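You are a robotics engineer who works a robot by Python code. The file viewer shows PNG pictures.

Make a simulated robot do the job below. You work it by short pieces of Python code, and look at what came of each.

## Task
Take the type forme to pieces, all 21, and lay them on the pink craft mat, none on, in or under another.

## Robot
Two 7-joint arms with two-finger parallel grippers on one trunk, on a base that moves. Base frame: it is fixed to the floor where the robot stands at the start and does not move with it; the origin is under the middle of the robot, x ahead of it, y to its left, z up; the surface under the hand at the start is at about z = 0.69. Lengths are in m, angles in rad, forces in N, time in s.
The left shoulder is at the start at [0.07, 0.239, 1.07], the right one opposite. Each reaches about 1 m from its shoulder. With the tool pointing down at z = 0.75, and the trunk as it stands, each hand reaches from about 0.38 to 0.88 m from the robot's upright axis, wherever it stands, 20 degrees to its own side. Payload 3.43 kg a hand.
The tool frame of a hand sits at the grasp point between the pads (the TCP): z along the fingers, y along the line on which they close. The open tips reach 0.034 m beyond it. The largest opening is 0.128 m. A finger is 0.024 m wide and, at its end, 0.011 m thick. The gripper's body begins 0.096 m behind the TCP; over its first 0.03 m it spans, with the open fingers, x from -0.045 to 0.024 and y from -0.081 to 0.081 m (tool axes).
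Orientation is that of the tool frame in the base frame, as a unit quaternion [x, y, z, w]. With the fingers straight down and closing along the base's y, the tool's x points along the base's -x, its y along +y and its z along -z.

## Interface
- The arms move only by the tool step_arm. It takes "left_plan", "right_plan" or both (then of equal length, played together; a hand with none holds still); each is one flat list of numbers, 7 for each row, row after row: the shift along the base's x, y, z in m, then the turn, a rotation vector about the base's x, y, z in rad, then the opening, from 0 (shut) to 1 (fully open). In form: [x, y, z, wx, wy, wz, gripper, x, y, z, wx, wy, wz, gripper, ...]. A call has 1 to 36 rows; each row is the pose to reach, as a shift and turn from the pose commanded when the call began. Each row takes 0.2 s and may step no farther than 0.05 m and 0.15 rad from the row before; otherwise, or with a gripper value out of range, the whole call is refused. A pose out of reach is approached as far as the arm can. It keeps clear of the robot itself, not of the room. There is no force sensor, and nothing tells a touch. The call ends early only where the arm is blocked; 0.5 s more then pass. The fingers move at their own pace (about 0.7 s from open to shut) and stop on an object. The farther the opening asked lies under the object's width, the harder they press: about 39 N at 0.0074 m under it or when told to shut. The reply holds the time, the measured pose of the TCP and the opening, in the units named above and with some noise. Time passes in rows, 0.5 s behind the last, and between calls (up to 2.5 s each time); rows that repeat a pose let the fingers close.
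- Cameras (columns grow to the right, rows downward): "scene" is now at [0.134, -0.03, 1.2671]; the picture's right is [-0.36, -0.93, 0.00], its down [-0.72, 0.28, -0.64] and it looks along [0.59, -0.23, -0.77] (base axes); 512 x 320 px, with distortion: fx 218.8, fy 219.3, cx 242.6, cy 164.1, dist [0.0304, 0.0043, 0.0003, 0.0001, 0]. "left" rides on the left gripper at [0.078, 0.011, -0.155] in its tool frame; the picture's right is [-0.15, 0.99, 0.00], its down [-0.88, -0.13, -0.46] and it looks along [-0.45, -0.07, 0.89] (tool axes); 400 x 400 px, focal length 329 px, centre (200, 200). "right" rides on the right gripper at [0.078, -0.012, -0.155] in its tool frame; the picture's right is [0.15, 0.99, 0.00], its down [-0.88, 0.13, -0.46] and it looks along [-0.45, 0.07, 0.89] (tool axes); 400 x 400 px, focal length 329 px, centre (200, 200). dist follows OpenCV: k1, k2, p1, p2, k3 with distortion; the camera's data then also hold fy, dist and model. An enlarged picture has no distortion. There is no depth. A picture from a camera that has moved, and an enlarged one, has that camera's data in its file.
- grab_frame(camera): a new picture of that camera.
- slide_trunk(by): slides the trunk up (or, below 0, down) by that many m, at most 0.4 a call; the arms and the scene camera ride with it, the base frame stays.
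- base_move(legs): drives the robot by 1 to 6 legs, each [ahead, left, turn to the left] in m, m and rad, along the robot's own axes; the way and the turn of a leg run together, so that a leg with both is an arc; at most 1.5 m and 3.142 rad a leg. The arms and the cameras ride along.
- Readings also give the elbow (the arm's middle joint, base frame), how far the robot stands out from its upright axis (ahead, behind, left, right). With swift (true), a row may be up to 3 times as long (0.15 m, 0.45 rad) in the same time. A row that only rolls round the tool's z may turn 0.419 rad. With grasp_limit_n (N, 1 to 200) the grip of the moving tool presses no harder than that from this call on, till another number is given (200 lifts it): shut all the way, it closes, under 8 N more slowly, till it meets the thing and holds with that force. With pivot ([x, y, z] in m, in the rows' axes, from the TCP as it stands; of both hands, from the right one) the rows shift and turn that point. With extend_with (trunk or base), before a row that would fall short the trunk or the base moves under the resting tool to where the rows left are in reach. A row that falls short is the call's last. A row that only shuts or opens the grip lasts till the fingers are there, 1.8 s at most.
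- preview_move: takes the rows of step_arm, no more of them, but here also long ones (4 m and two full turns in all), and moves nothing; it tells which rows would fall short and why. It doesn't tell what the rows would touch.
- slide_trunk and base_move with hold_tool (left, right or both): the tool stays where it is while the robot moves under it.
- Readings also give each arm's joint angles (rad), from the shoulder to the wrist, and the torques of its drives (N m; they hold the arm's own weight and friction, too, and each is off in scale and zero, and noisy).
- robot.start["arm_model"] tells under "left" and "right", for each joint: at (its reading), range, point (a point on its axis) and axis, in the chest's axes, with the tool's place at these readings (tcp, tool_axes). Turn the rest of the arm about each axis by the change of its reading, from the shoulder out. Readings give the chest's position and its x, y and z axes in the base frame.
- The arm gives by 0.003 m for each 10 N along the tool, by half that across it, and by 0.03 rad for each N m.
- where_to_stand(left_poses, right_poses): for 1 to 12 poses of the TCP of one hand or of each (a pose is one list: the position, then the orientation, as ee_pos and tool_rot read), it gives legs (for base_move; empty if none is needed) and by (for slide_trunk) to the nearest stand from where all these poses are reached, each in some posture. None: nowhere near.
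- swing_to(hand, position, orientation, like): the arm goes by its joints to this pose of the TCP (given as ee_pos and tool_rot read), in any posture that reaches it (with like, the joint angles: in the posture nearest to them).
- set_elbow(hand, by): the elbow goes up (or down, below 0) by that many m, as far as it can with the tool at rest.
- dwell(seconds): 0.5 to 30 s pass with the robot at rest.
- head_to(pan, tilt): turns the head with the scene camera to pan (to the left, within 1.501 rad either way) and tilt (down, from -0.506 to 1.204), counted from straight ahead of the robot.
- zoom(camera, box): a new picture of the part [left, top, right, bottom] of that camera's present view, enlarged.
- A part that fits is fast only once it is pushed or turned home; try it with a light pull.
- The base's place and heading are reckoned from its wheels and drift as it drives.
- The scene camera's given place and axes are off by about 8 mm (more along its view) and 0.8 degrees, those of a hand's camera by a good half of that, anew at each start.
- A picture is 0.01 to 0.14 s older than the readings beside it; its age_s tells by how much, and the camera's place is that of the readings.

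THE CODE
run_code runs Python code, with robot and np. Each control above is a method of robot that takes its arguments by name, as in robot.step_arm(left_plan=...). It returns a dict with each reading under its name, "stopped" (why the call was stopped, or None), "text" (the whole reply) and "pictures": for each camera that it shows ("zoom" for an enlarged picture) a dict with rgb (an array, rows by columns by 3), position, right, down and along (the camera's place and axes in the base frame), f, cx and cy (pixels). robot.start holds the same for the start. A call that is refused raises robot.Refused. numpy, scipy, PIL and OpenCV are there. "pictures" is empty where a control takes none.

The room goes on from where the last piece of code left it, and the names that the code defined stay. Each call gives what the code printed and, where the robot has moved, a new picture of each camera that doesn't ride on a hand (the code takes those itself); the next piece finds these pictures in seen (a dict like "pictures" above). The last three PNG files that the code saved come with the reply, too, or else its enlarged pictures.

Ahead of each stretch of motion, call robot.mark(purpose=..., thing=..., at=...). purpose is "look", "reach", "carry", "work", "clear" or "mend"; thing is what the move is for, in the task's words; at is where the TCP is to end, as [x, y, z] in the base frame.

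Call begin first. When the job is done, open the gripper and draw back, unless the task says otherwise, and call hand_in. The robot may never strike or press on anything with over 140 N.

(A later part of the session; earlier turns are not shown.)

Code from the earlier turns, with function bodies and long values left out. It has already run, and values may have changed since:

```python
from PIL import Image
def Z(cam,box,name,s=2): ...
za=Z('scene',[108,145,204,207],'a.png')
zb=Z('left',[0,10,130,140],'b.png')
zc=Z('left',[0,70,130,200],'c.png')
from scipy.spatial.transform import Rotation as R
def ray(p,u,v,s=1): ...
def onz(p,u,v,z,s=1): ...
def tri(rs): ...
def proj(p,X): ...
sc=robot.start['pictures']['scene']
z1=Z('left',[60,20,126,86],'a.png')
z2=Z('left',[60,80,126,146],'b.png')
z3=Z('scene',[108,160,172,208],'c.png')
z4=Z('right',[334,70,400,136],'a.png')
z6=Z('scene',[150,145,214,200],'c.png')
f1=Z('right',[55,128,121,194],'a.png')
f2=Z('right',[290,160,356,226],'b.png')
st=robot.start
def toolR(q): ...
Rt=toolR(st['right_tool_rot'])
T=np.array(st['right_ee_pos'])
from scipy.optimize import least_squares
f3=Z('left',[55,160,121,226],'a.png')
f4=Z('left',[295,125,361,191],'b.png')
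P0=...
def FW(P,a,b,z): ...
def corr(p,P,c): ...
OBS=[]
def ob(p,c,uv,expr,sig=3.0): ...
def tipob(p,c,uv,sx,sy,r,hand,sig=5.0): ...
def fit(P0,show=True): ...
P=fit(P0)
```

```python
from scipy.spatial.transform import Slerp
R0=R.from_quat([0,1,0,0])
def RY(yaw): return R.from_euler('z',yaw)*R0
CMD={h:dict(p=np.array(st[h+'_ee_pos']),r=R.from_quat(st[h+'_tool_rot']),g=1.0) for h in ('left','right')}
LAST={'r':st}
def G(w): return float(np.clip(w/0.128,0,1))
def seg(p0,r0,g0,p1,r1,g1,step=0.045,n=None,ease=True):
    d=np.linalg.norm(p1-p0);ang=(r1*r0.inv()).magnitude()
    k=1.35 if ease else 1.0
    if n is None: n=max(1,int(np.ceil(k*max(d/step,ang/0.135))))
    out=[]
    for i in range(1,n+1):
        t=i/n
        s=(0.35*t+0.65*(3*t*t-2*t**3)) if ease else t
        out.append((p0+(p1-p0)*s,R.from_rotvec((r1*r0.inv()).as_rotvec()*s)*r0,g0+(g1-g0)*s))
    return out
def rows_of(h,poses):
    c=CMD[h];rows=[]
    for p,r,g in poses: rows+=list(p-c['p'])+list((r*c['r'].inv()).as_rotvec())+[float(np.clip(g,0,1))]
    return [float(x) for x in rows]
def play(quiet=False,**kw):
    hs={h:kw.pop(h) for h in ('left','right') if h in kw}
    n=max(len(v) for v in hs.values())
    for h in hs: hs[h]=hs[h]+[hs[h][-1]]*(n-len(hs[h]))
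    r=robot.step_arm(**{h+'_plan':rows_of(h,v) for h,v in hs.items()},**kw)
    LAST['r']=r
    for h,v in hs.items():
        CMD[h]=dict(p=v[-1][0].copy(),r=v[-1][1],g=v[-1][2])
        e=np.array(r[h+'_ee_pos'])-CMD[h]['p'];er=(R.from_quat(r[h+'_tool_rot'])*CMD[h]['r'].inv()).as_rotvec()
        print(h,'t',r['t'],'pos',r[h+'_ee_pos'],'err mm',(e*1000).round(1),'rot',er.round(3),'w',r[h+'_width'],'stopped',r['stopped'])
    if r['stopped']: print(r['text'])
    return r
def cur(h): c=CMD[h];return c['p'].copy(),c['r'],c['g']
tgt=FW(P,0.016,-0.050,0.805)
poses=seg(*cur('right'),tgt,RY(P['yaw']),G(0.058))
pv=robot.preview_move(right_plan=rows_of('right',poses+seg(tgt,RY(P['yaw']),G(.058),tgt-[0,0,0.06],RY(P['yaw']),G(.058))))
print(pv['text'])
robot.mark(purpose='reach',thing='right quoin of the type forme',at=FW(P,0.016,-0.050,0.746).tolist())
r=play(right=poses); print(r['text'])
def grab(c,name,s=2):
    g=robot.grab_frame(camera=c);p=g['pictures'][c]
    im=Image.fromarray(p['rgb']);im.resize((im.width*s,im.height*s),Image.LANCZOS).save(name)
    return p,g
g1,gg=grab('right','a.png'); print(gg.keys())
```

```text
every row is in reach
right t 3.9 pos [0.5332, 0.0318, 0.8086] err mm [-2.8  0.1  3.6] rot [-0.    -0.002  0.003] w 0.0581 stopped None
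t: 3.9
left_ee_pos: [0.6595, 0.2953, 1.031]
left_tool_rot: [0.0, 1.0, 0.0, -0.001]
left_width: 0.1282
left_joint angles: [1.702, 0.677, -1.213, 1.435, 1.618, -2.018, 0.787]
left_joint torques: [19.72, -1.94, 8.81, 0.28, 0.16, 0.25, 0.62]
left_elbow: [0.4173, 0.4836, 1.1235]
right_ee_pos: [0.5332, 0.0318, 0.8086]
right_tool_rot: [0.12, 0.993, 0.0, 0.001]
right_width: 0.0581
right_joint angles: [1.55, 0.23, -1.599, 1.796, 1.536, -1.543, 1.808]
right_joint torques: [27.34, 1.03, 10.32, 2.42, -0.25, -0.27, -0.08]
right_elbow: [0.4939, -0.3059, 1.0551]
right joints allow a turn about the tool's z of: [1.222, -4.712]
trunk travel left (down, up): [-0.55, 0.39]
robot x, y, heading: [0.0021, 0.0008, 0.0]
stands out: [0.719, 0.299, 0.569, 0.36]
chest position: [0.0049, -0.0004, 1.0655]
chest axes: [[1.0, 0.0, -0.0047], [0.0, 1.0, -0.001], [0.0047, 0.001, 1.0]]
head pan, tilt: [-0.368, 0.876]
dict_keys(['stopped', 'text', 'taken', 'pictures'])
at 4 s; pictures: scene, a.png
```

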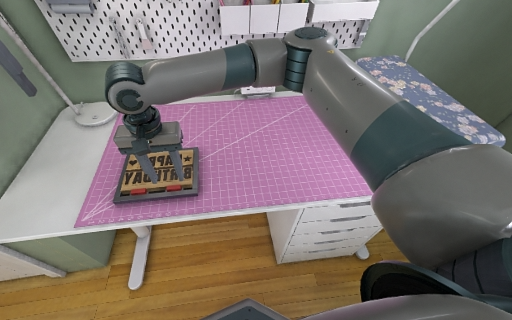

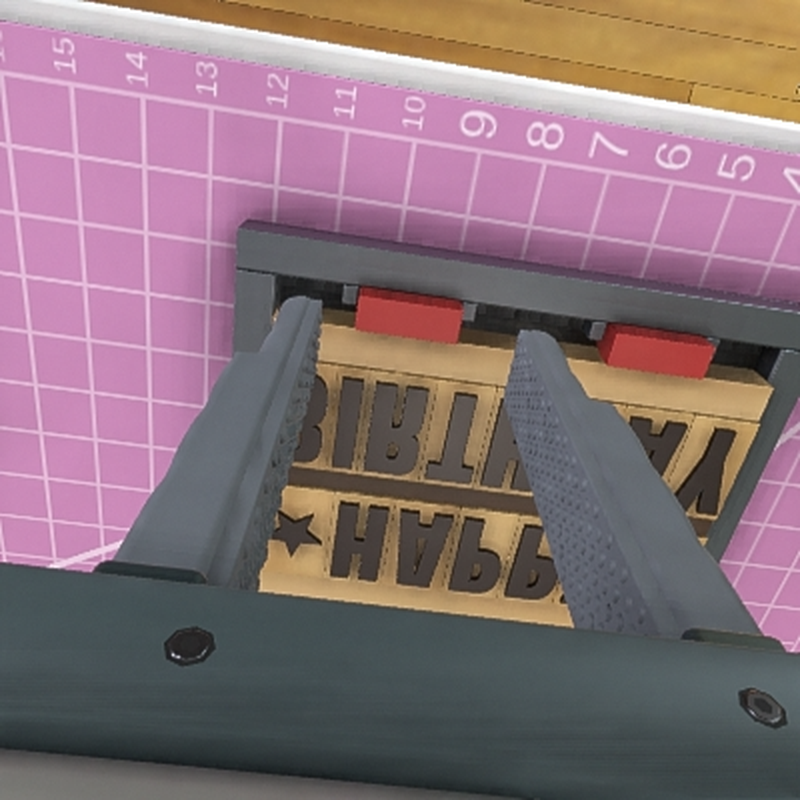

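```python
def camT(p):
    M=np.stack([p['right'],p['down'],p['along']],1);U,_,Vt=np.linalg.svd(M);return U@Vt
MOUNT={}
for h,p in (('right',f1),('left',f3)):
    Rt=toolR(st[h+'_tool_rot']);MOUNT[h]=(Rt.T@(p['position']-np.array(st[h+'_ee_pos'])),Rt.T@camT(p))
    print(MOUNT[h])
def tcp_from(p,h='right'):
    Rt=camT(p)@MOUNT[h][1].T;return p['position']-Rt@MOUNT[h][0],Rt
for i in range(4):
    p=robot.grab_frame(camera='right')['pictures']['right'];print(tcp_from(p)[0])
h1=Z('right',[110,100,210,200],'a.png')
h2=Z('right',[200,110,300,210],'b.png')
h3=Z('right',[290,130,400,240],'c.png')
```

```text
(array([ 0.0775, -0.0115, -0.1542]), array([[ 0.147 , -0.8804, -0.4509],
       [ 0.9891,  0.1305,  0.0677],
       [-0.0008, -0.4559,  0.89  ]]))
(array([ 0.077 ,  0.0118, -0.1554]), array([[-0.1487, -0.8806, -0.4499],
       [ 0.9889, -0.1326, -0.0674],
       [-0.0003, -0.4549,  0.8905]]))
[0.5318 0.0322 0.8071]
[0.5318 0.0322 0.8071]
[0.5318 0.0322 0.8071]
[0.5318 0.0322 0.8071]
4.00 times; it has an f, cx and cy of its own (400, 400, 3) {'position': array([0.4537, 0.0397, 0.9613]), 'right': array([ 0.0925,  0.9957, -0.0006]), 'down': array([ 0.8858, -0.082 ,  0.4568]), 'along': array([ 0.4549, -0.0427, -0.8896]), 'f': 1316.2, 'cx': 360.0, 'cy': 400.0, 'age_s': 0.024}
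4.00 times; it has an f, cx and cy of its own (400, 400, 3) {'position': array([0.4537, 0.0397, 0.9613]), 'right': array([ 0.0925,  0.9957, -0.0006]), 'down': array([ 0.8858, -0.082 ,  0.4568]), 'along': array([ 0.4549, -0.0427, -0.8896]), 'f': 1316.2, 'cx': 0.0, 'cy': 360.0, 'age_s': 0.024}
3.64 times; it has an f, cx and cy of its own (400, 400, 3) {'position': array([0.4537, 0.0397, 0.9613]), 'right': array([ 0.0925,  0.9957, -0.0006]), 'down': array([ 0.8858, -0.082 ,  0.4568]), 'along': array([ 0.4549, -0.0427, -0.8896]), 'f': 1196.6, 'cx': -327.3, 'cy': 254.5, 'age_s': 0.024}
at 4 s; pictures: a.png, b.png, c.png
```

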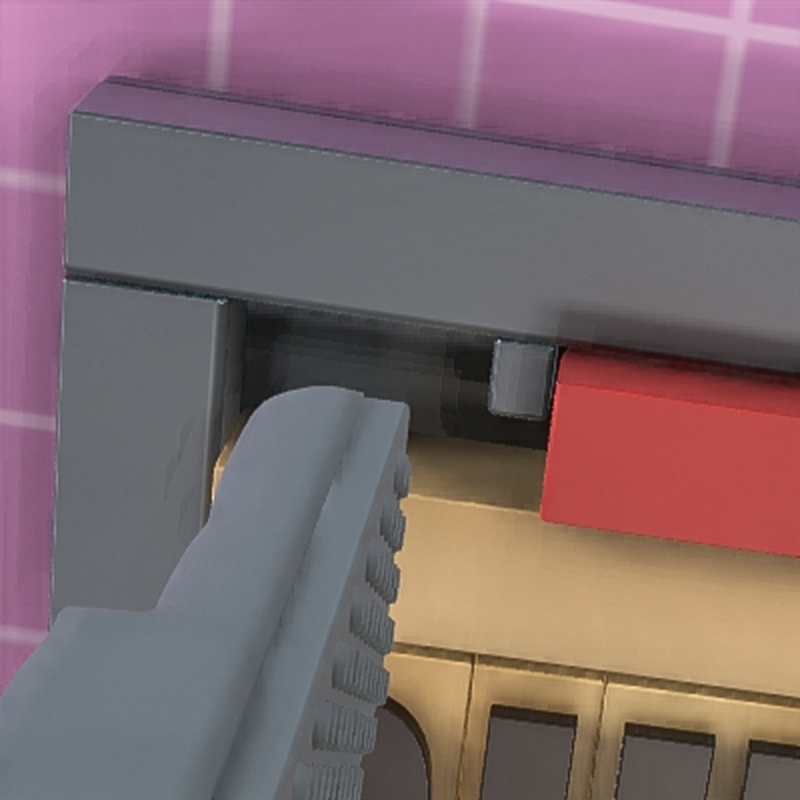

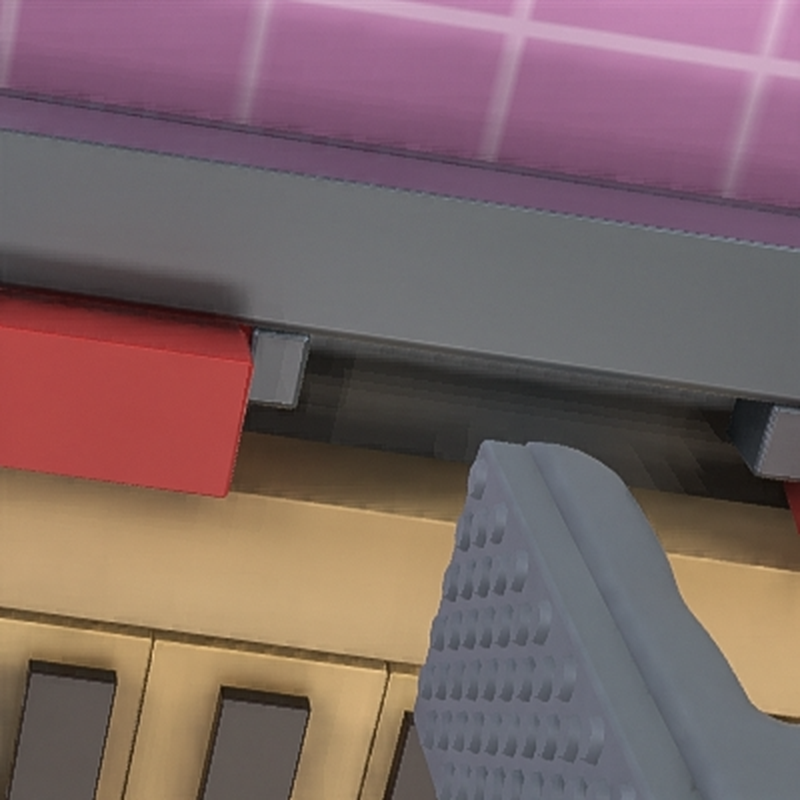

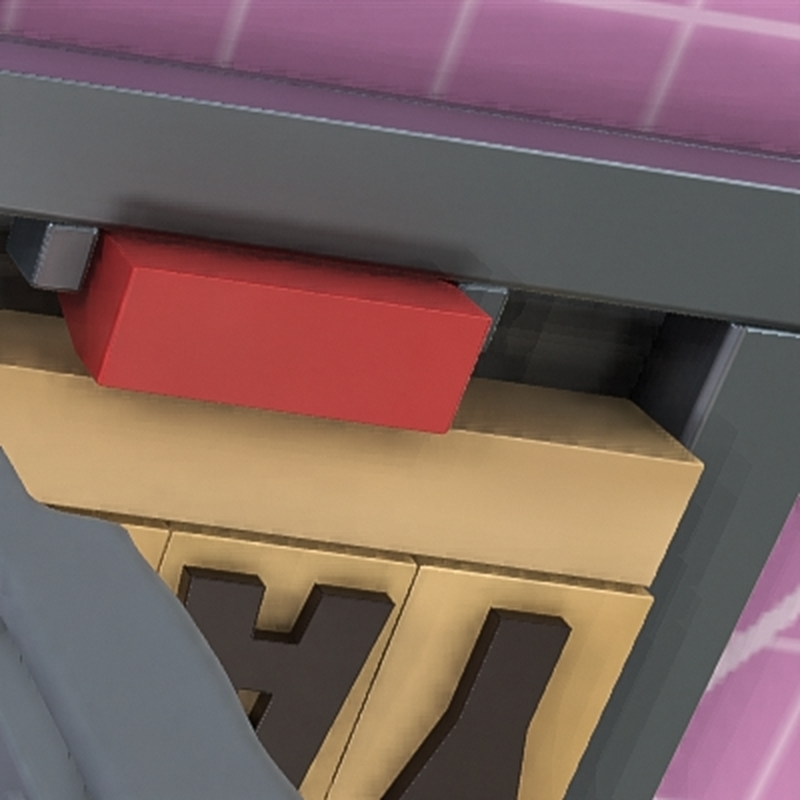

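```python
MOUNT['right']=(np.array([0.0778,-0.0118,-0.1547]),MOUNT['right'][1])
MOUNT['left']=(np.array([0.0778,0.0114,-0.1552]),MOUNT['left'][1])
def rd_from(p,w,h='right'):
    T,Rt=tcp_from(p,h);return {h+'_ee_pos':T,h+'_tool_rot':R.from_matrix(Rt).as_quat(),h+'_width':w}
for uv,e in [((72,112),'0,-Wo,zR'),((107,76),'0,-Wo,zM'),((64,274),'ar,-Wo,zR'),((558,382),'aq0,-bq1,zQ'),((541,519),'aq1,-bq1,zQ')]: ob(h1,'r',uv,e)
for uv,e in [((252,361),'aq0,-bq0,zQ'),((226,498),'aq1,-bq0,zQ')]: ob(h2,'r',uv,e)
for uv,e in [((134,266),'aq0,bq0,zQ'),((99,385),'aq1,bq0,zQ'),((491,319),'aq0,bq1,zQ'),((446,434),'aq1,bq1,zQ'),((704,463),'a0,Wi,zS'),((652,590),'a1,Wi,zS')]: ob(h3,'r',uv,e)
rr=rd_from(h1,0.058)
tipob(h1,'r',(410,403),1,-1,rr,'right');tipob(h2,'r',(483,439),1,1,rr,'right');tipob(h2,'r',(415,712),-1,1,rr,'right')
P=fit(P0)
def toF(X,P_=None):
    P_=P_ or P
    c,s=np.cos(P_['yaw']),np.sin(P_['yaw']);d=np.array(X)[:2]-[P_['x0'],P_['y0']]
    return np.array([d[0]*c+d[1]*s,-d[0]*s+d[1]*c,X[2]])
print(toF(rr['right_ee_pos']))
h4=Z('right',[130,170,290,310],'a.png')
```

```text
s 0,Wo,zR [ 73. 590.] [-0.5 -0.2]
s 0,Wo,zM [ 98. 617.] [-0.7  1.3]
s 0,-Wo,zR [932. 507.] [ 1.6 -3.6]
s 0,-Wo,zM [942. 533.] [-0.2 -0.4]
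s La,-Wo,zR [938.  29.] [0.3 0.6]
s La,Wo,zR [217.  90.] [-1.3 -0.4]
s a5,Wi,zS [250. 108.] [-0.4 -0.5]
s a5,-Wi,zS [885.  56.] [-0.  -1.7]
s a0,Wi,zS [150. 479.] [-1.3 -0. ]
s a0,-Wi,zS [875. 410.] [-0.9 -1.2]
s a1,Wi,zS [162. 432.] [-0.5  0. ]
s a1,-Wi,zS [876. 363.] [-0.5  1.1]
s a2,Wi,zS [197. 293.] [2.  0.9]
s a3,Wi,zS [207. 267.] [-0.7 -0.1]
s a3,-Wi,zS [880. 208.] [ 0.3 -1.4]
s a2,-Wi,zS [880. 230.] [-0.5  2.5]
s 0,Wo,zR [156. 565.] [-0.2 -2. ]
s 0,Wo,zM [186. 600.] [ 1.9 -0.2]
s a0,Wi,zS [256. 420.] [-1.4 -0.7]
s a1,Wi,zS [270. 358.] [1.1 0.5]
s a2,Wi,zS [316. 180.] [ 3.7 -0.4]
s a3,Wi,zS [329. 145.] [ 0.2 -0.4]
s aq0,bq1,zQ [387. 448.] [-0.3  3.6]
s aq1,bq1,zQ [399. 400.] [ 0.3 -1.8]
s aq1,bq0,zQ [585. 381.] [ 0.8 -0.8]
s aq0,bq0,zQ [578. 430.] [-2.1  3.1]
s aq0,-bq0,zQ [860. 402.] [-0.5  3.3]
s aq1,-bq0,zQ [864. 354.] [ 1.6 -0.8]
s 0,-Wo,zR [688. 567.] [1.7 0.1]
s 0,-Wo,zM [698. 598.] [1. 2.]
s La,-Wo,zR [695.  33.] [0. 0.]
s a5,-Wi,zS [637.  62.] [-2.1 -1.1]
s a0,-Wi,zS [625. 460.] [-2.3  0.5]
s a1,-Wi,zS [625. 410.] [-0.7  0.1]
s aq0,-bq0,zQ [331. 526.] [0.5 1.3]
s aq1,-bq0,zQ [334. 484.] [ 2.7 -2. ]
s aq1,-bq1,zQ [495. 468.] [-0.1 -1.3]
s aq0,-bq1,zQ [494. 510.] [-2.2  1.6]
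l 0,Wo,zR [667.  60.] [0.6 1. ]
l 0,Wo,zM [700.  68.] [ 0.9 -3. ]
l a0,Wi,zS [508. 365.] [-2.2 -0.3]
l a1,Wi,zS [515. 527.] [-2.3  0.6]
l aq0,bq1,zQ [184. 186.] [-2.5  1.5]
l aq1,bq1,zQ [192. 336.] [ 0.3 -2.4]
l ar,Wo,zR [669. 224.] [2.6 1.4]
l a2,Wi,zS [530. 277.] [2.8 0.7]
l a3,Wi,zS [538. 372.] [-1.3 -1.1]
l a4,Wi,zS [553. 793.] [ 1.5 -0.1]
l La,Wo,zR [729. 585.] [0.8 0.8]
l a5,Wi,zS [655. 526.] [-1.3  1.5]
l aq0,bq0,zQ [264. 138.] [ 0.1 -0.1]
l aq1,bq0,zQ [272. 214.] [ 0.5 -1.3]
r La,-Wo,zR [ 82. 784.] [ 2.2 -0. ]
r La,-Wo,zM [ 34. 748.] [1.4 2. ]
r a5,-Wi,zS [298. 727.] [ 2.5 -0.3]
r a4,-Wi,zS [382. 604.] [-3.3 -1.6]
r a3,-Wi,zS [645. 182.] [-1.3 -0.2]
r a2,-Wi,zS [704.  91.] [-2.  -1.8]
r tip [556. 165.] [ 1.1 -0.2]
r tip [553. 630.] [ -3.9 -13.1]
r tip [323. 158.] [-0.7 -1.5]
r tip [186. 570.] [-1.7  1.2]
l tip [470. 122.] [0.4 0.3]
l tip [603. 540.] [ 0.8 -0.9]
l tip [201. 158.] [-2.3 -1. ]
l tip [199. 610.] [0.3 2. ]
r 0,-Wo,zR [ 72. 112.] [ 0.2 -0.7]
r 0,-Wo,zM [107.  76.] [0.8 1.2]
r ar,-Wo,zR [ 64. 274.] [ 1.7 -1.5]
r aq0,-bq1,zQ [558. 382.] [-0.5  0.6]
r aq1,-bq1,zQ [541. 519.] [-1.   0.3]
r aq0,-bq0,zQ [252. 361.] [0.4 2.3]
r aq1,-bq0,zQ [226. 498.] [-0.8 -0.8]
r aq0,bq0,zQ [134. 266.] [-0.5  0.4]
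r aq1,bq0,zQ [ 99. 385.] [-3.  -0.6]
r aq0,bq1,zQ [491. 319.] [ 0.8 -0.2]
r aq1,bq1,zQ [446. 434.] [0.4 0.5]
r a0,Wi,zS [704. 463.] [3.1 1.3]
r a1,Wi,zS [652. 590.] [-1.2 -0.6]
r tip [410. 403.] [2.2 2.3]
r tip [483. 439.] [2.8 1.6]
r tip [415. 712.] [1.4 7.8]
{'x0': (0.5304, 0.0006), 'y0': (0.0839, 0.0002), 'yaw': (-0.2397, 0.002), 'zR': (0.7091, 0.0015), 'zM': (0.6932, 0.0016), 'zS': (0.7158, 0.0015), 'zF': (0.721, 0.05), 'zQ': (0.7189, 0.0016), 'La': (0.19, 0.0005), 'Wo': (0.1186, 0.0004), 'Wi': (0.1021, 0.0003), 'ar': (0.0156, 0.0003), 'a0': (0.0303, 0.0003), 'a1': (0.0465, 0.0003), 'a2': (0.0971, 0.0004), 'a3': (0.1076, 0.0004), 'a4': (0.1581, 0.0005), 'a5': (0.1739, 0.0006), 'aq0': (0.0161, 0.0003), 'aq1': (0.03, 0.0003), 'bq0': (0.0303, 0.0002), 'bq1': (0.0701, 0.0003), 'ag': (0.024, 0.05), 'tw': (0.0118, 0.0001), 'ty': (0.0649, 0.0004), 's0': (0.0012, 0.0025), 's1': (0.0048, 0.003), 's2': (-0.0019, 0.0022), 's3': (0.0053, 0.0041), 's4': (0.0, 0.0036), 's5': (-0.0074, 0.0022), 'l0': (-0.0024, 0.0006), 'l1': (0.0009, 0.0004), 'l2': (0.0046, 0.0012), 'l3': (0.0057, 0.002), 'l4': (0.0008, 0.0028), 'l5': (0.0039, 0.0015), 'r0': (-0.0049, 0.0006), 'r1': (0.0007, 0.0006), 'r2': (0.0032, 0.0013), 'r3': (0.0106, 0.0029), 'r4': (-0.0004, 0.0028), 'r5': (-0.0037, 0.0017)}
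[ 0.0139 -0.0496  0.8067]
2.50 times; it has an f, cx and cy of its own (400, 400, 3) {'position': array([0.4537, 0.0397, 0.9613]), 'right': array([ 0.0925,  0.9957, -0.0006]), 'down': array([ 0.8858, -0.082 ,  0.4568]), 'along': array([ 0.4549, -0.0427, -0.8896]), 'f': 822.6, 'cx': 175.0, 'cy': 100.0, 'age_s': 0.024}
at 4 s; pictures: a.png
```

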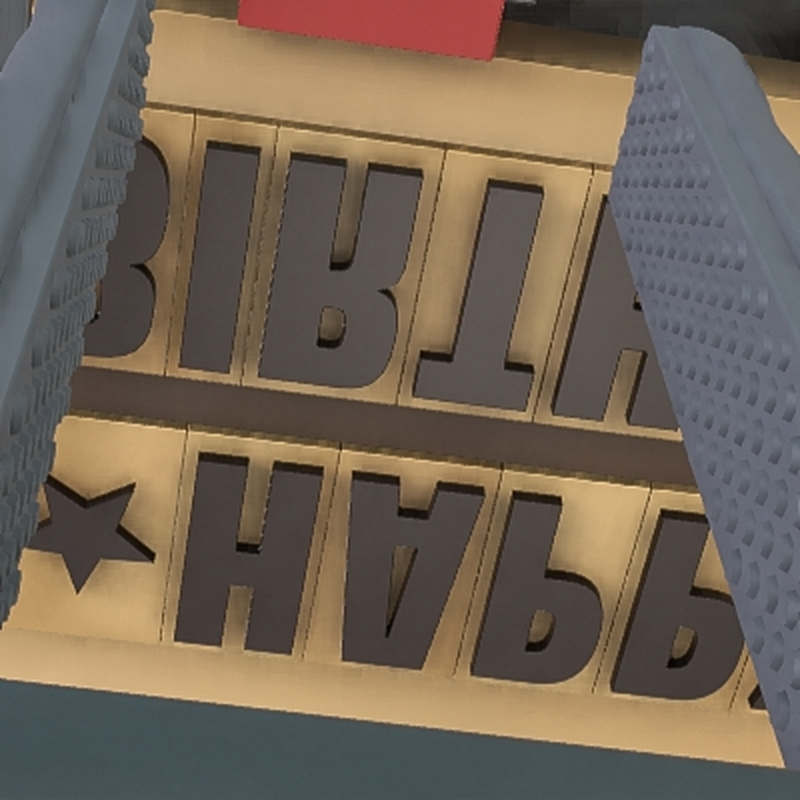

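```python
CMD['right']['p']=np.array([0.5326,0.0323,0.8068])
YAW=P['yaw'];RQ=RY(YAW)
pq=FW(P,0.016,-0.0502,0.745)
r=play(right=seg(*cur('right'),pq,RQ,G(0.054),step=0.03))
print(toF(r['right_ee_pos']))
k1=Z('right',[130,120,290,280],'a.png')
print(toF(tcp_from(k1)[0]))
```

```text
right t 5.3 pos [0.5362, 0.0317, 0.7463] err mm [2.1 0.4 1.3] rot [-0.002 -0.002 -0.001] w 0.0541 stopped None
[ 0.018  -0.0493  0.7463]
2.50 times; it has an f, cx and cy of its own (400, 400, 3) {'position': array([0.4581, 0.0392, 0.9015]), 'right': array([0.0923, 0.9957, 0.0003]), 'down': array([ 0.8864, -0.0823,  0.4556]), 'along': array([ 0.4537, -0.0418, -0.8902]), 'f': 822.6, 'cx': 175.0, 'cy': 200.0, 'age_s': 0.046}
[ 0.0181 -0.0489  0.7468]
at 5 s; pictures: scene, a.png
```

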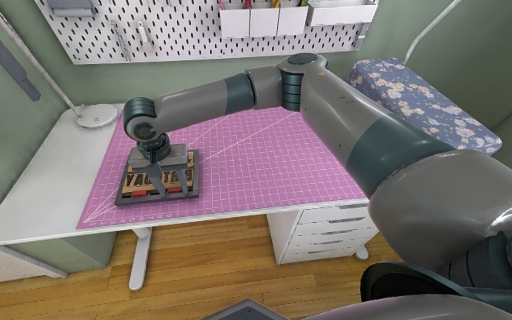

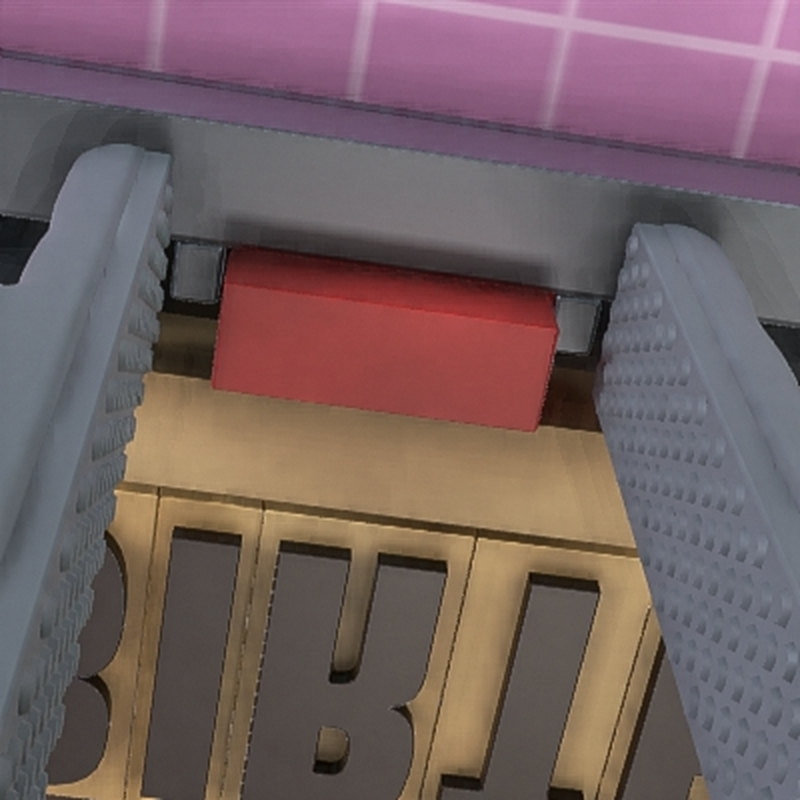

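```python
for uv,e in [((225,284),'aq0,-bq1,zQ'),((212,389),'aq1,-bq1,zQ'),((559,327),'aq0,-bq0,zQ'),((537,432),'aq1,-bq0,zQ')]:
    X=FW(P,*eval(e,{},P));print(e,uv,((proj(corr(k1,P,'r'),X)+.5)*2-.5).round(1), toF(onz(corr(k1,P,'r'),*uv,P['zQ'],2)))
r=robot.preview_move(right_plan=[0,0,0,0,0,0,G(0.054)]);print(r['text'], r.keys())
print(LAST['r']['text'])
```

```text
aq0,-bq1,zQ (225, 284) [217.5 260.9] [ 0.0189 -0.0689  0.7189]
aq1,-bq1,zQ (212, 389) [204.4 366.5] [ 0.0329 -0.0689  0.7189]
aq0,-bq0,zQ (559, 327) [550.7 307.9] [ 0.0184 -0.0288  0.7189]
aq1,-bq0,zQ (537, 432) [527.7 410.7] [ 0.0327 -0.0286  0.7189]
every row is in reach dict_keys(['stopped', 'text', 'every row is in reach', 'pictures'])
t: 5.3
left_ee_pos: [0.6596, 0.2954, 1.0308]
left_tool_rot: [0.0, 1.0, 0.0, -0.001]
left_width: 0.1282
left_joint angles: [1.686, 0.684, -1.216, 1.449, 1.611, -2.004, 0.789]
left_joint torques: [20.08, -3.11, 8.63, 0.06, 0.27, 0.3, 0.69]
left_elbow: [0.4171, 0.4872, 1.1308]
right_ee_pos: [0.5362, 0.0317, 0.7463]
right_tool_rot: [0.12, 0.993, -0.001, 0.001]
right_width: 0.0541
right_joint angles: [1.449, 0.227, -1.663, 1.759, 1.428, -1.475, 1.785]
right_joint torques: [25.85, -0.75, 8.89, 2.43, -0.2, -0.38, -0.06]
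right_elbow: [0.4928, -0.302, 1.0199]
right joints allow a turn about the tool's z of: [1.222, -4.712]
trunk travel left (down, up): [-0.55, 0.39]
robot x, y, heading: [0.0021, 0.0008, 0.0]
stands out: [0.719, 0.299, 0.572, 0.362]
chest position: [0.0055, 0.0012, 1.0763]
chest axes: [[1.0, 0.0, -0.0045], [0.0, 1.0, -0.0011], [0.0045, 0.0011, 1.0]]
head pan, tilt: [-0.368, 0.876]
at 5 s; pictures: scene
```

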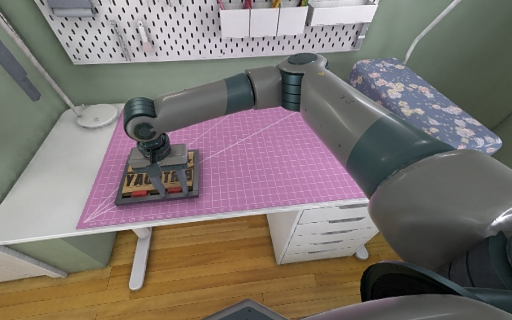

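```python
k2=Z('right',[60,100,160,200],'a.png')
k3=Z('right',[300,140,400,240],'b.png')
k4=Z('right',[150,215,270,335],'c.png')
```

```text
4.00 times; it has an f, cx and cy of its own (400, 400, 3) {'position': array([0.4581, 0.0392, 0.9015]), 'right': array([0.0923, 0.9957, 0.0003]), 'down': array([ 0.8864, -0.0823,  0.4556]), 'along': array([ 0.4537, -0.0418, -0.8902]), 'f': 1316.2, 'cx': 560.0, 'cy': 400.0, 'age_s': 0.046}
4.00 times; it has an f, cx and cy of its own (400, 400, 3) {'position': array([0.4581, 0.0392, 0.9015]), 'right': array([0.0923, 0.9957, 0.0003]), 'down': array([ 0.8864, -0.0823,  0.4556]), 'along': array([ 0.4537, -0.0418, -0.8902]), 'f': 1316.2, 'cx': -400.0, 'cy': 240.0, 'age_s': 0.046}
3.33 times; it has an f, cx and cy of its own (400, 400, 3) {'position': array([0.4581, 0.0392, 0.9015]), 'right': array([0.0923, 0.9957, 0.0003]), 'down': array([ 0.8864, -0.0823,  0.4556]), 'along': array([ 0.4537, -0.0418, -0.8902]), 'f': 1096.9, 'cx': 166.7, 'cy': -50.0, 'age_s': 0.046}
at 5 s; pictures: a.png, b.png, c.png
```

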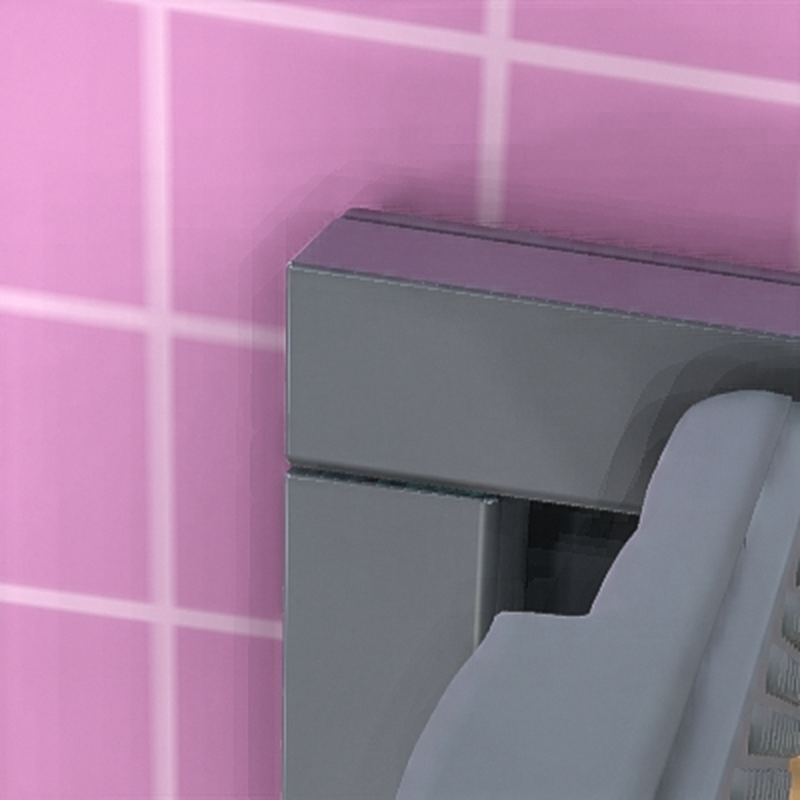

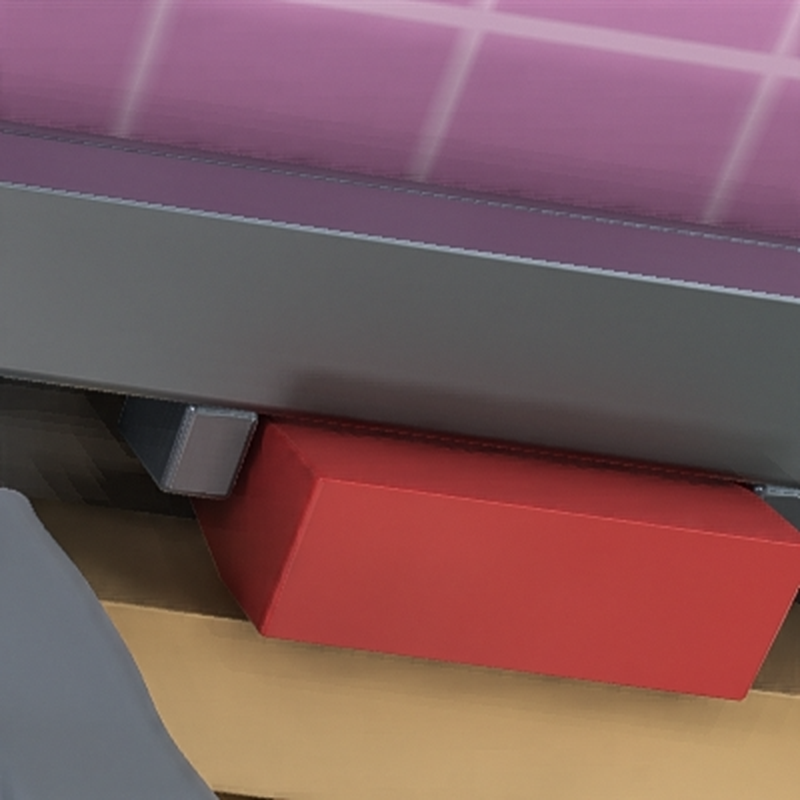

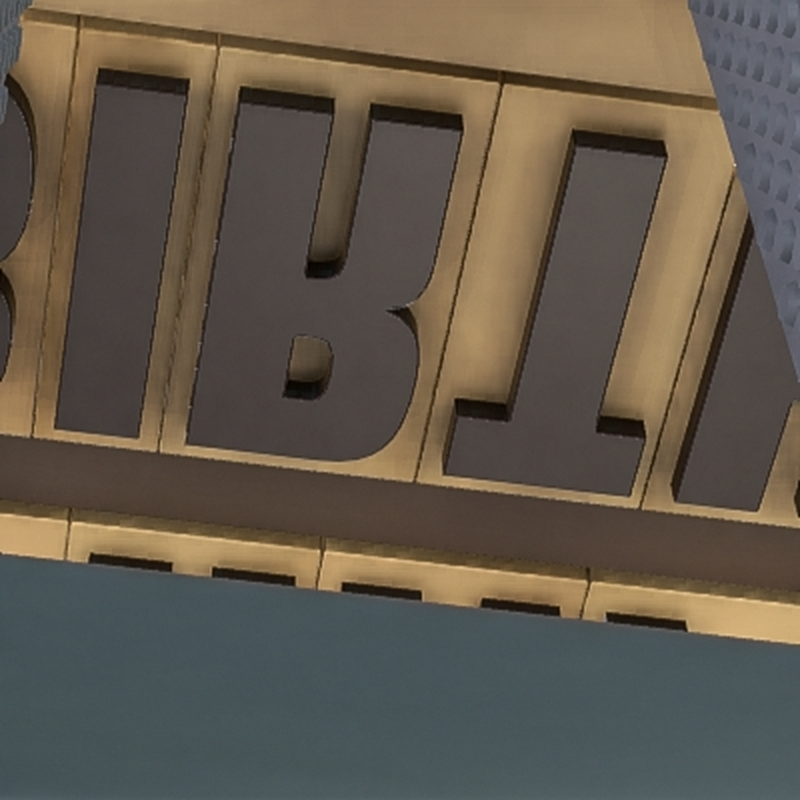

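```python
for uv,e in [((225,284),'aq0,-bq1,zQ'),((212,389),'aq1,-bq1,zQ'),((559,327),'aq0,-bq0,zQ'),((537,432),'aq1,-bq0,zQ')]: ob(k1,'r',uv,e)
for uv,e in [((288,263),'0,-Wo,zR'),((350,208),'0,-Wo,zM'),((286,468),'ar,-Wo,zR')]: ob(k2,'r',uv,e)
for uv,e in [((320,477),'aq0,bq0,zQ'),((261,636),'aq1,bq0,zQ'),((746,700),'aq1,bq1,zQ')]: ob(k3,'r',uv,e)
rr=rd_from(k1,0.0541)
tipob(k1,'r',(172,154),1,-1,rr,'right');tipob(k1,'r',(637,223),1,1,rr,'right');tipob(k1,'r',(595,395),-1,1,rr,'right')
# sort joints: I|R, R|T, T|H near top and near bottom (strip level), far top
P0.update(zU=0.7148,bIR=-0.062,bRT=-0.036,bTH=-0.012,bBI=-0.075)
for uv,e in [((217,44),'a1,bIR,zS'),((218,33),'a1,bIR,zU'),((499,82),'a1,bRT,zS'),((500,71),'a1,bRT,zU'),((160,453),'a2,bIR,zS'),((415,482),'a2,bRT,zS'),((641,509),'a2,bTH,zS'),((33,438),'a2,bBI,zS'),((78,26),'a1,bBI,zS')]: ob(k4,'r',uv,e)
P0.update(bT0=-0.028,bT1=-0.02,aT0=0.05,aT1=0.094,bT2=-0.033,bT3=-0.014)
for uv,e in [((571,147),'aT0,bT0,zF'),((574,130),'aT0,bT0,zS'),((666,157),'aT0,bT1,zF'),((664,141),'aT0,bT1,zS'),((443,474),'aT1,bT2,zF'),((631,496),'aT1,bT3,zF')]: ob(k4,'r',uv,e)
for uv,e in [((443,151),'a1,bRT,zS'),((276,128),'a1,bIR,zS'),((241,387),'a2,bIR,zS'),((398,406),'a2,bRT,zS'),((534,423),'a2,bTH,zS'),((412,398),'aT1,bT2,zF'),((528,412),'aT1,bT3,zF')]: ob(h4,'r',uv,e)
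for i,o in enumerate(OBS):
    e=o[5]
    if e.startswith(('a0,','a5,')) and e.endswith('zS'):
        e=e[:-2]+'zU';code=compile(e,'e','eval');OBS[i]=(o[0],o[1],o[2],(lambda P,code=code:FW(P,*eval(code,{},P))),o[4],e)
def key(p): return tuple(np.round(p['position'],4))
def fit2(P0,show=False):
    P0=dict(P0)
    shots=sorted({key(o[0]) for o in OBS if o[1]!='s'})
    for i,k in enumerate(shots):
        for j in range(6): P0[f'o{i}_{j}']=0.0
    keys=list(P0)
    def res(x,det=False):
        P=dict(zip(keys,x));r=[];cache={}
        for p,c,uv,fn,sig,e in OBS:
            kk=(id(p),e=='tip')
            if kk not in cache:
                q=corr(p,P,c)
                if c!='s' and e!='tip':
                    i=shots.index(key(p));q['position']=q['position']+np.array([P[f'o{i}_{j}'] for j in range(3)])
                    Rr=R.from_rotvec([P[f'o{i}_{j}'] for j in range(3,6)]).as_matrix()
                    for n in ('right','down','along'): q[n]=Rr@q[n]
                cache[kk]=q
            d=((proj(cache[kk],fn(P))+0.5)*2-0.5-uv)
            if det and np.abs(d).max()>3: print(c,e,uv,d.round(1))
            r+=list(d/sig*1.5)
        for c,sp,sr in [('s',0.006,0.010),('l',0.003,0.006),('r',0.003,0.006)]:
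            r+=[P[c+str(i)]/sp for i in range(3)]+[P[c+str(i)]/sr for i in range(3,6)]
        for i in range(len(shots)): r+=[P[f'o{i}_{j}']/0.001 for j in range(3)]+[P[f'o{i}_{j}']/0.002 for j in range(3,6)]
        r+=[(P['tw']-0.012)/0.0005,(P['ty']-0.0645)/0.0005]
        r+=[(P[k]-P0[k])/0.05 for k in keys]
        return np.array(r)
    s=least_squares(res,[P0[k] for k in keys],x_scale=0.001,loss='soft_l1')
    res(s.x,True)
    sd=np.sqrt(np.diag(np.linalg.inv(s.jac.T@s.jac)))
    print(shots)
    print({k:(round(v,4),round(e,4)) for k,v,e in zip(keys,s.x.tolist(),sd.tolist())})
    return dict(zip(keys,s.x))
P2=fit2(P0)
```

```text
s 0,-Wo,zR [932. 507.] [ 1.2 -3.5]
s aq0,bq1,zQ [387. 448.] [0. 4.]
s aq0,bq0,zQ [578. 430.] [-2.1  3.5]
s aq0,-bq0,zQ [860. 402.] [-0.5  3.6]
l 0,Wo,zM [700.  68.] [ 0.5 -4.4]
l a1,Wi,zS [515. 527.] [-3.4  3.5]
r tip [553. 630.] [ -4.2 -10.2]
r tip [323. 158.] [-0.8 -4.3]
r a1,Wi,zS [652. 590.] [1.1 3.4]
r tip [415. 712.] [1.4 7.1]
r aq0,-bq0,zQ [559. 327.] [0.1 3. ]
r aT0,bT0,zF [571. 147.] [ 3.2 -1.4]
r a1,bRT,zS [443. 151.] [ 2.4 -3.3]
r a1,bIR,zS [276. 128.] [ 1.9 -3.3]
[(np.float64(0.4537), np.float64(0.0397), np.float64(0.9613)), (np.float64(0.4581), np.float64(0.0392), np.float64(0.9015)), (np.float64(0.5837), np.float64(0.3058), np.float64(1.1871)), (np.float64(0.5875), np.float64(-0.2945), np.float64(1.1859))]
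{'x0': (0.5314, 0.0009), 'y0': (0.0841, 0.0007), 'yaw': (-0.2404, 0.002), 'zR': (0.7109, 0.0016), 'zM': (0.6948, 0.0016), 'zS': (0.7183, 0.0016), 'zF': (0.721, 0.0016), 'zQ': (0.7206, 0.0016), 'La': (0.1895, 0.0006), 'Wo': (0.118, 0.0004), 'Wi': (0.1017, 0.0004), 'ar': (0.0156, 0.0002), 'a0': (0.0305, 0.0002), 'a1': (0.0466, 0.0003), 'a2': (0.0968, 0.0004), 'a3': (0.1072, 0.0004), 'a4': (0.1575, 0.0005), 'a5': (0.1735, 0.0006), 'aq0': (0.0161, 0.0002), 'aq1': (0.0299, 0.0002), 'bq0': (0.0301, 0.0001), 'bq1': (0.0698, 0.0003), 'ag': (0.024, 0.05), 'tw': (0.0119, 0.0001), 'ty': (0.0648, 0.0003), 's0': (-0.0001, 0.0022), 's1': (0.0049, 0.0024), 's2': (0.0, 0.002), 's3': (0.0073, 0.0032), 's4': (-0.0003, 0.0029), 's5': (-0.0062, 0.002), 'l0': (-0.0022, 0.0009), 'l1': (0.0002, 0.0008), 'l2': (0.0047, 0.0009), 'l3': (0.0027, 0.004), 'l4': (-0.0002, 0.0038), 'l5': (0.0038, 0.0014), 'r0': (-0.0052, 0.0005), 'r1': (0.0001, 0.0007), 'r2': (0.0033, 0.0009), 'r3': (0.0076, 0.0034), 'r4': (0.0011, 0.0025), 'r5': (-0.0017, 0.0016), 'zU': (0.7169, 0.0016), 'bIR': (-0.0615, 0.0003), 'bRT': (-0.0343, 0.0002), 'bTH': (-0.0098, 0.0002), 'bBI': (-0.0747, 0.0003), 'bT0': (-0.0265, 0.0003), 'bT1': (-0.0175, 0.0002), 'aT0': (0.0512, 0.0003), 'aT1': (0.0929, 0.0005), 'bT2': (-0.032, 0.0003), 'bT3': (-0.012, 0.0003), 'o0_0': (0.0011, 0.0009), 'o0_1': (0.0001, 0.0007), 'o0_2': (0.0003, 0.0008), 'o0_3': (0.0009, 0.0018), 'o0_4': (-0.0002, 0.0018), 'o0_5': (0.0002, 0.0014), 'o1_0': (-0.0007, 0.0009), 'o1_1': (-0.0002, 0.0007), 'o1_2': (-0.001, 0.0009), 'o1_3': (-0.0003, 0.0017), 'o1_4': (0.0005, 0.0019), 'o1_5': (-0.0002, 0.0014), 'o2_0': (0.0001, 0.0009), 'o2_1': (-0.0002, 0.0009), 'o2_2': (0.0004, 0.0009), 'o2_3': (-0.0002, 0.0018), 'o2_4': (0.0002, 0.0019), 'o2_5': (0.0, 0.0017), 'o3_0': (-0.0002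, 0.0009), 'o3_1': (0.0003, 0.001), 'o3_2': (0.0001, 0.0009), 'o3_3': (0.0006, 0.0018), 'o3_4': (0.0003, 0.0018), 'o3_5': (0.0004, 0.0018)}
at 5 s; pictures: none, as the robot has not moved
```

```python
P=P2;YAW=P['yaw']
p,rq,g=cur('right')
poses=[(p,rq,G(0.031))]+seg(p,rq,G(0.031),p+[0,0,0.005],rq,G(0.031),n=3,ease=False)
r=play(right=poses)
print(r['right_joint torques'])
k5=Z('right',[60,100,400,290],'a.png')
k6=Z('scene',[108,160,204,215],'b.png')
```

```text
right t 6.7 pos [0.5376, 0.0312, 0.7496] err mm [ 3.5 -0.1 -0.4] rot [-0.002  0.    -0.001] w 0.0387 stopped None
[26.73, -0.62, 10.37, 2.94, -0.24, -0.36, -0.18]
1.18 times; it has an f, cx and cy of its own (400, 400, 3) {'position': array([0.4596, 0.037 , 0.9039]), 'right': array([0.092 , 0.9958, 0.0001]), 'down': array([ 0.8869, -0.0819,  0.4546]), 'along': array([ 0.4526, -0.0416, -0.8907]), 'f': 387.1, 'cx': 164.7, 'cy': 205.9, 'age_s': 0.042}
5.42 times; it has an f, cx and cy of its own (320, 512, 3) {'position': array([ 0.1338, -0.0287,  1.2734]), 'right': array([-0.3601, -0.9329,  0.0026]), 'down': array([-0.7195,  0.276 , -0.6373]), 'along': array([ 0.5938, -0.2314, -0.7706]), 'f': 1185.4, 'cx': 720.5, 'cy': 33.9, 'age_s': 0.02}
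at 7 s; pictures: scene, a.png, b.png
```

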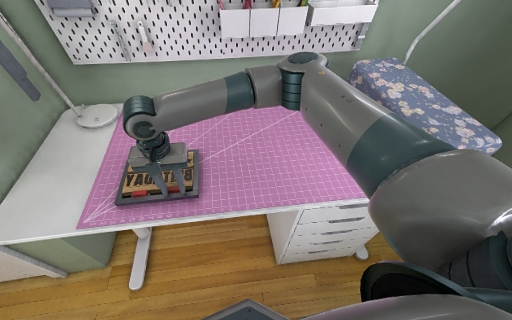

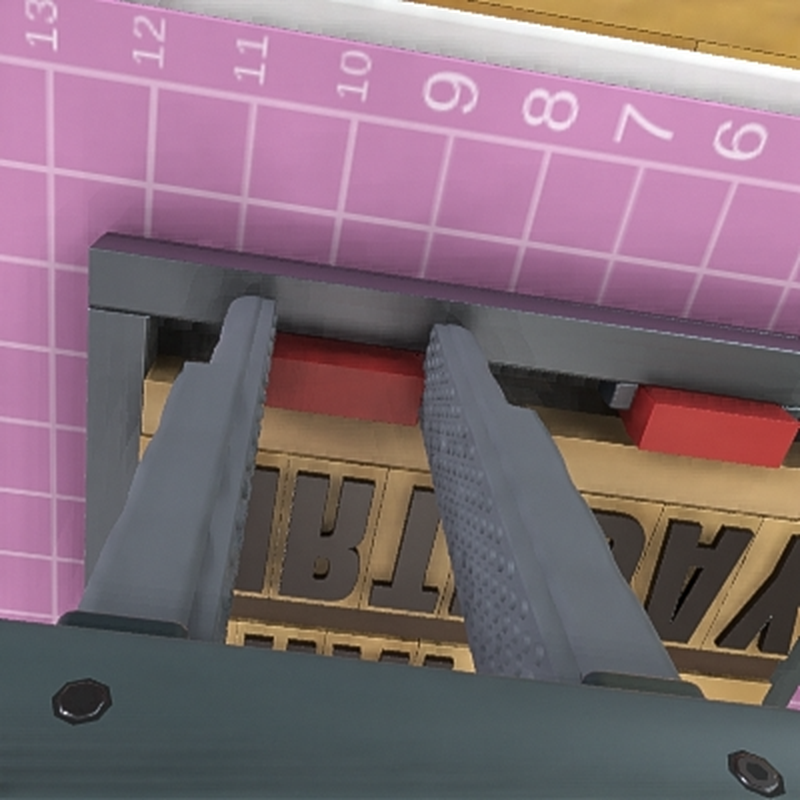

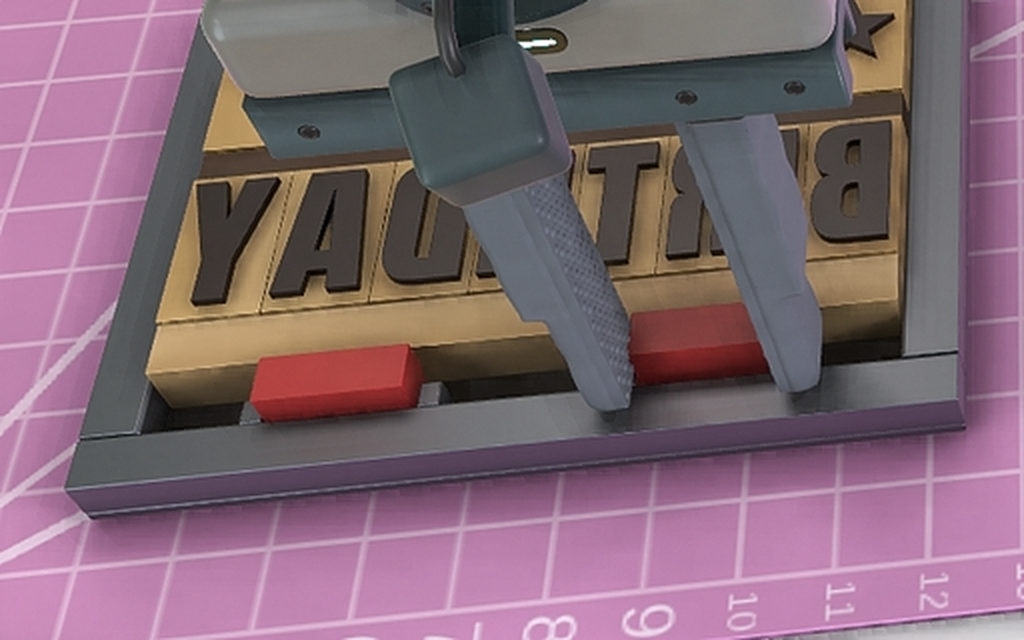

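```python
def ona(p,u,v,a,s=2,P_=None):
    o,d=ray(p,u,v,s);oF=toF(o);dF=toF(o+d)-oF
    return oF+dF*(a-oF[0])/dF[0]
def onb(p,u,v,b,s=2):
    o,d=ray(p,u,v,s);oF=toF(o);dF=toF(o+d)-oF
    return oF+dF*(b-oF[1])/dF[1]
h3c=corr(h3,P,'r')
print(ona(h3c,629,398,P['a0']),ona(h3c,704,463,P['a0']))
k3c=corr(k3,P,'r')
print(ona(k3c,100,509,P['a0']),ona(k3c,150,607,P['a0']), onb(k3c,193,505,P['bq0']),onb(k3c,261,636,P['bq0']),onb(k3c,320,477,P['bq0']),onb(k3c,272,422,P['bq0']))
scc=corr(sc,P,'s')
for uv in [(75,228),(402,193),(333,94),(121,108)]:
    print(toF(onz(scc,*uv,P['zM'])))
# hand place by picture
k5c=corr(k5,P,'r')
for uv,e in [((89,249),'0,-Wo,zR'),((640,413),'aq0,bq0,zQ'),((780,467),'aq1,bq1,zQ')]:
    X=eval(e,{},P);print(X,toF(onz(k5c,*uv,X[2],2)))
print(toF(tcp_from(k5)[0]),toF(CMD['right']['p']))
```

```text
[0.0305 0.1031 0.6959] [0.0305 0.1029 0.714 ]
[0.0305 0.0236 0.7028] [0.0305 0.0223 0.7199] [0.028  0.0301 0.7049] [0.0303 0.0301 0.7226] [0.0165 0.0301 0.7224] [0.0166 0.0301 0.7126]
[-0.0568  0.2053  0.6948]
[-0.059  -0.7311  0.6948]
[ 0.4786 -0.7312  0.6948]
[0.479  0.2074 0.6948]
(0, np.float64(-0.11798671880743182), np.float64(0.7108824150515757)) [ 0.0021 -0.1194  0.7109]
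(np.float64(0.01613040259531014), np.float64(0.030147309344658098), np.float64(0.7206034672403534)) [0.0212 0.0258 0.7206]
(np.float64(0.029949695789139467), np.float64(0.06980019280662719), np.float64(0.7206034672403534)) [0.0313 0.0685 0.7206]
[ 0.0191 -0.0511  0.7491] [ 0.0152 -0.0506  0.75  ]
at 7 s; pictures: none, as the robot has not moved
```

```python
def arc(p0,r0,g0,p1,r1,g1,up=0.02,down=0.02,top=None,v0=0.012,v1=0.010,vmax=0.046,gspan=(0.0,1.0),acc=0.014):
    """straight up by `up`, a rounded way over, straight down by `down`; rows sampled with a speed profile"""
    A=p0+[0,0,up];B=p1+[0,0,down]
    d=np.linalg.norm((B-A)[:2])
    if top is None: top=max(A[2],B[2])+min(0.025,0.25*d)
    pts=[p0+(A-p0)*t for t in np.linspace(0,1,20,endpoint=False)] if up>0 else []
    n0=len(pts)
    hz=(top-0.125*(A[2]+B[2]))/0.75
    C1=np.array([A[0],A[1],max(hz,A[2])]);C2=np.array([B[0],B[1],max(hz,B[2])])
    for t in np.linspace(0,1,200,endpoint=False): pts.append((1-t)**3*A+3*(1-t)**2*t*C1+3*(1-t)*t*t*C2+t**3*B)
    n1=len(pts)
    pts+= [B+(p1-B)*t for t in np.linspace(0,1,20)]
    pts=np.array(pts);s=np.r_[0,np.cumsum(np.linalg.norm(np.diff(pts,axis=0),axis=1))]
    L=s[-1];sa,sb=s[n0],s[n1]
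    rv=(r1*r0.inv()).as_rotvec();ang=np.linalg.norm(rv)
    ss=np.linspace(0,L,2000)
    f=np.clip((ss-sa)/(sb-sa),0,1);f=0.5*f+0.5*(3*f*f-2*f**3)
    v=np.minimum(vmax,np.minimum(np.sqrt(v0**2+2*acc*np.maximum(ss-0.7*sa,0)),np.sqrt(v1**2+2*acc*np.maximum(L-ss-0.5*(L-sb),0))))
    df=np.gradient(f,ss)*ang
    v=np.minimum(v,0.135/np.maximum(df,1e-6))
    T=np.r_[0,np.cumsum(np.diff(ss)/v[1:])];n=int(np.ceil(T[-1]))
    out=[]
    for t in np.linspace(0,T[-1],n+1)[1:]:
        si=np.interp(t,T,ss);fi=np.interp(si,ss,f)
        gi=np.clip((si/L-gspan[0])/(gspan[1]-gspan[0]),0,1)
        out.append((np.array([np.interp(si,s,pts[:,k]) for k in range(3)]),R.from_rotvec(rv*fi)*r0,g0+(g1-g0)*gi))
    return out
RQ=RY(YAW)
dst=FW(P,0.0,-0.25,0.7415)
robot.mark(purpose='carry',thing='right quoin',at=dst.tolist())
p,rq,g=cur('right')
poses=arc(p,rq,g,dst,RQ,g,up=0.015,down=0.018)
print(len(poses))
r=play(right=poses)
k7=Z('right',[110,120,290,300],'a.png')
sp=corr(seen['scene'],P,'s') if False else None
q=robot.grab_frame(camera='scene')['pictures']['scene'];u,v=proj(q,dst-[0,0,0.035]);
k8=Z('scene',[int(u-42),int(v-27),int(u+43),int(v+26)],'b.png')
```

```text
9
right t 9.1 pos [0.4752, -0.1605, 0.7416] err mm [ 3.3 -1.8  0.1] rot [-0.002  0.    -0.   ] w 0.0387 stopped None
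2.22 times; it has an f, cx and cy of its own (400, 400, 3) {'position': array([ 0.3973, -0.153 ,  0.8967]), 'right': array([ 0.0914,  0.9958, -0.0007]), 'down': array([ 0.887 , -0.0811,  0.4545]), 'along': array([ 0.4526, -0.0421, -0.8907]), 'f': 731.2, 'cx': 200.0, 'cy': 177.8, 'age_s': 0.034}
6.03 times; it has an f, cx and cy of its own (320, 512, 3) {'position': array([ 0.1335, -0.0298,  1.2746]), 'right': array([-0.3602, -0.9329,  0.0018]), 'down': array([-0.7193,  0.2766, -0.6373]), 'along': array([ 0.594 , -0.2308, -0.7706]), 'f': 1319.9, 'cx': 262.5, 'cy': 1.3, 'age_s': 0.046}
at 9 s; pictures: scene, a.png, b.png
```

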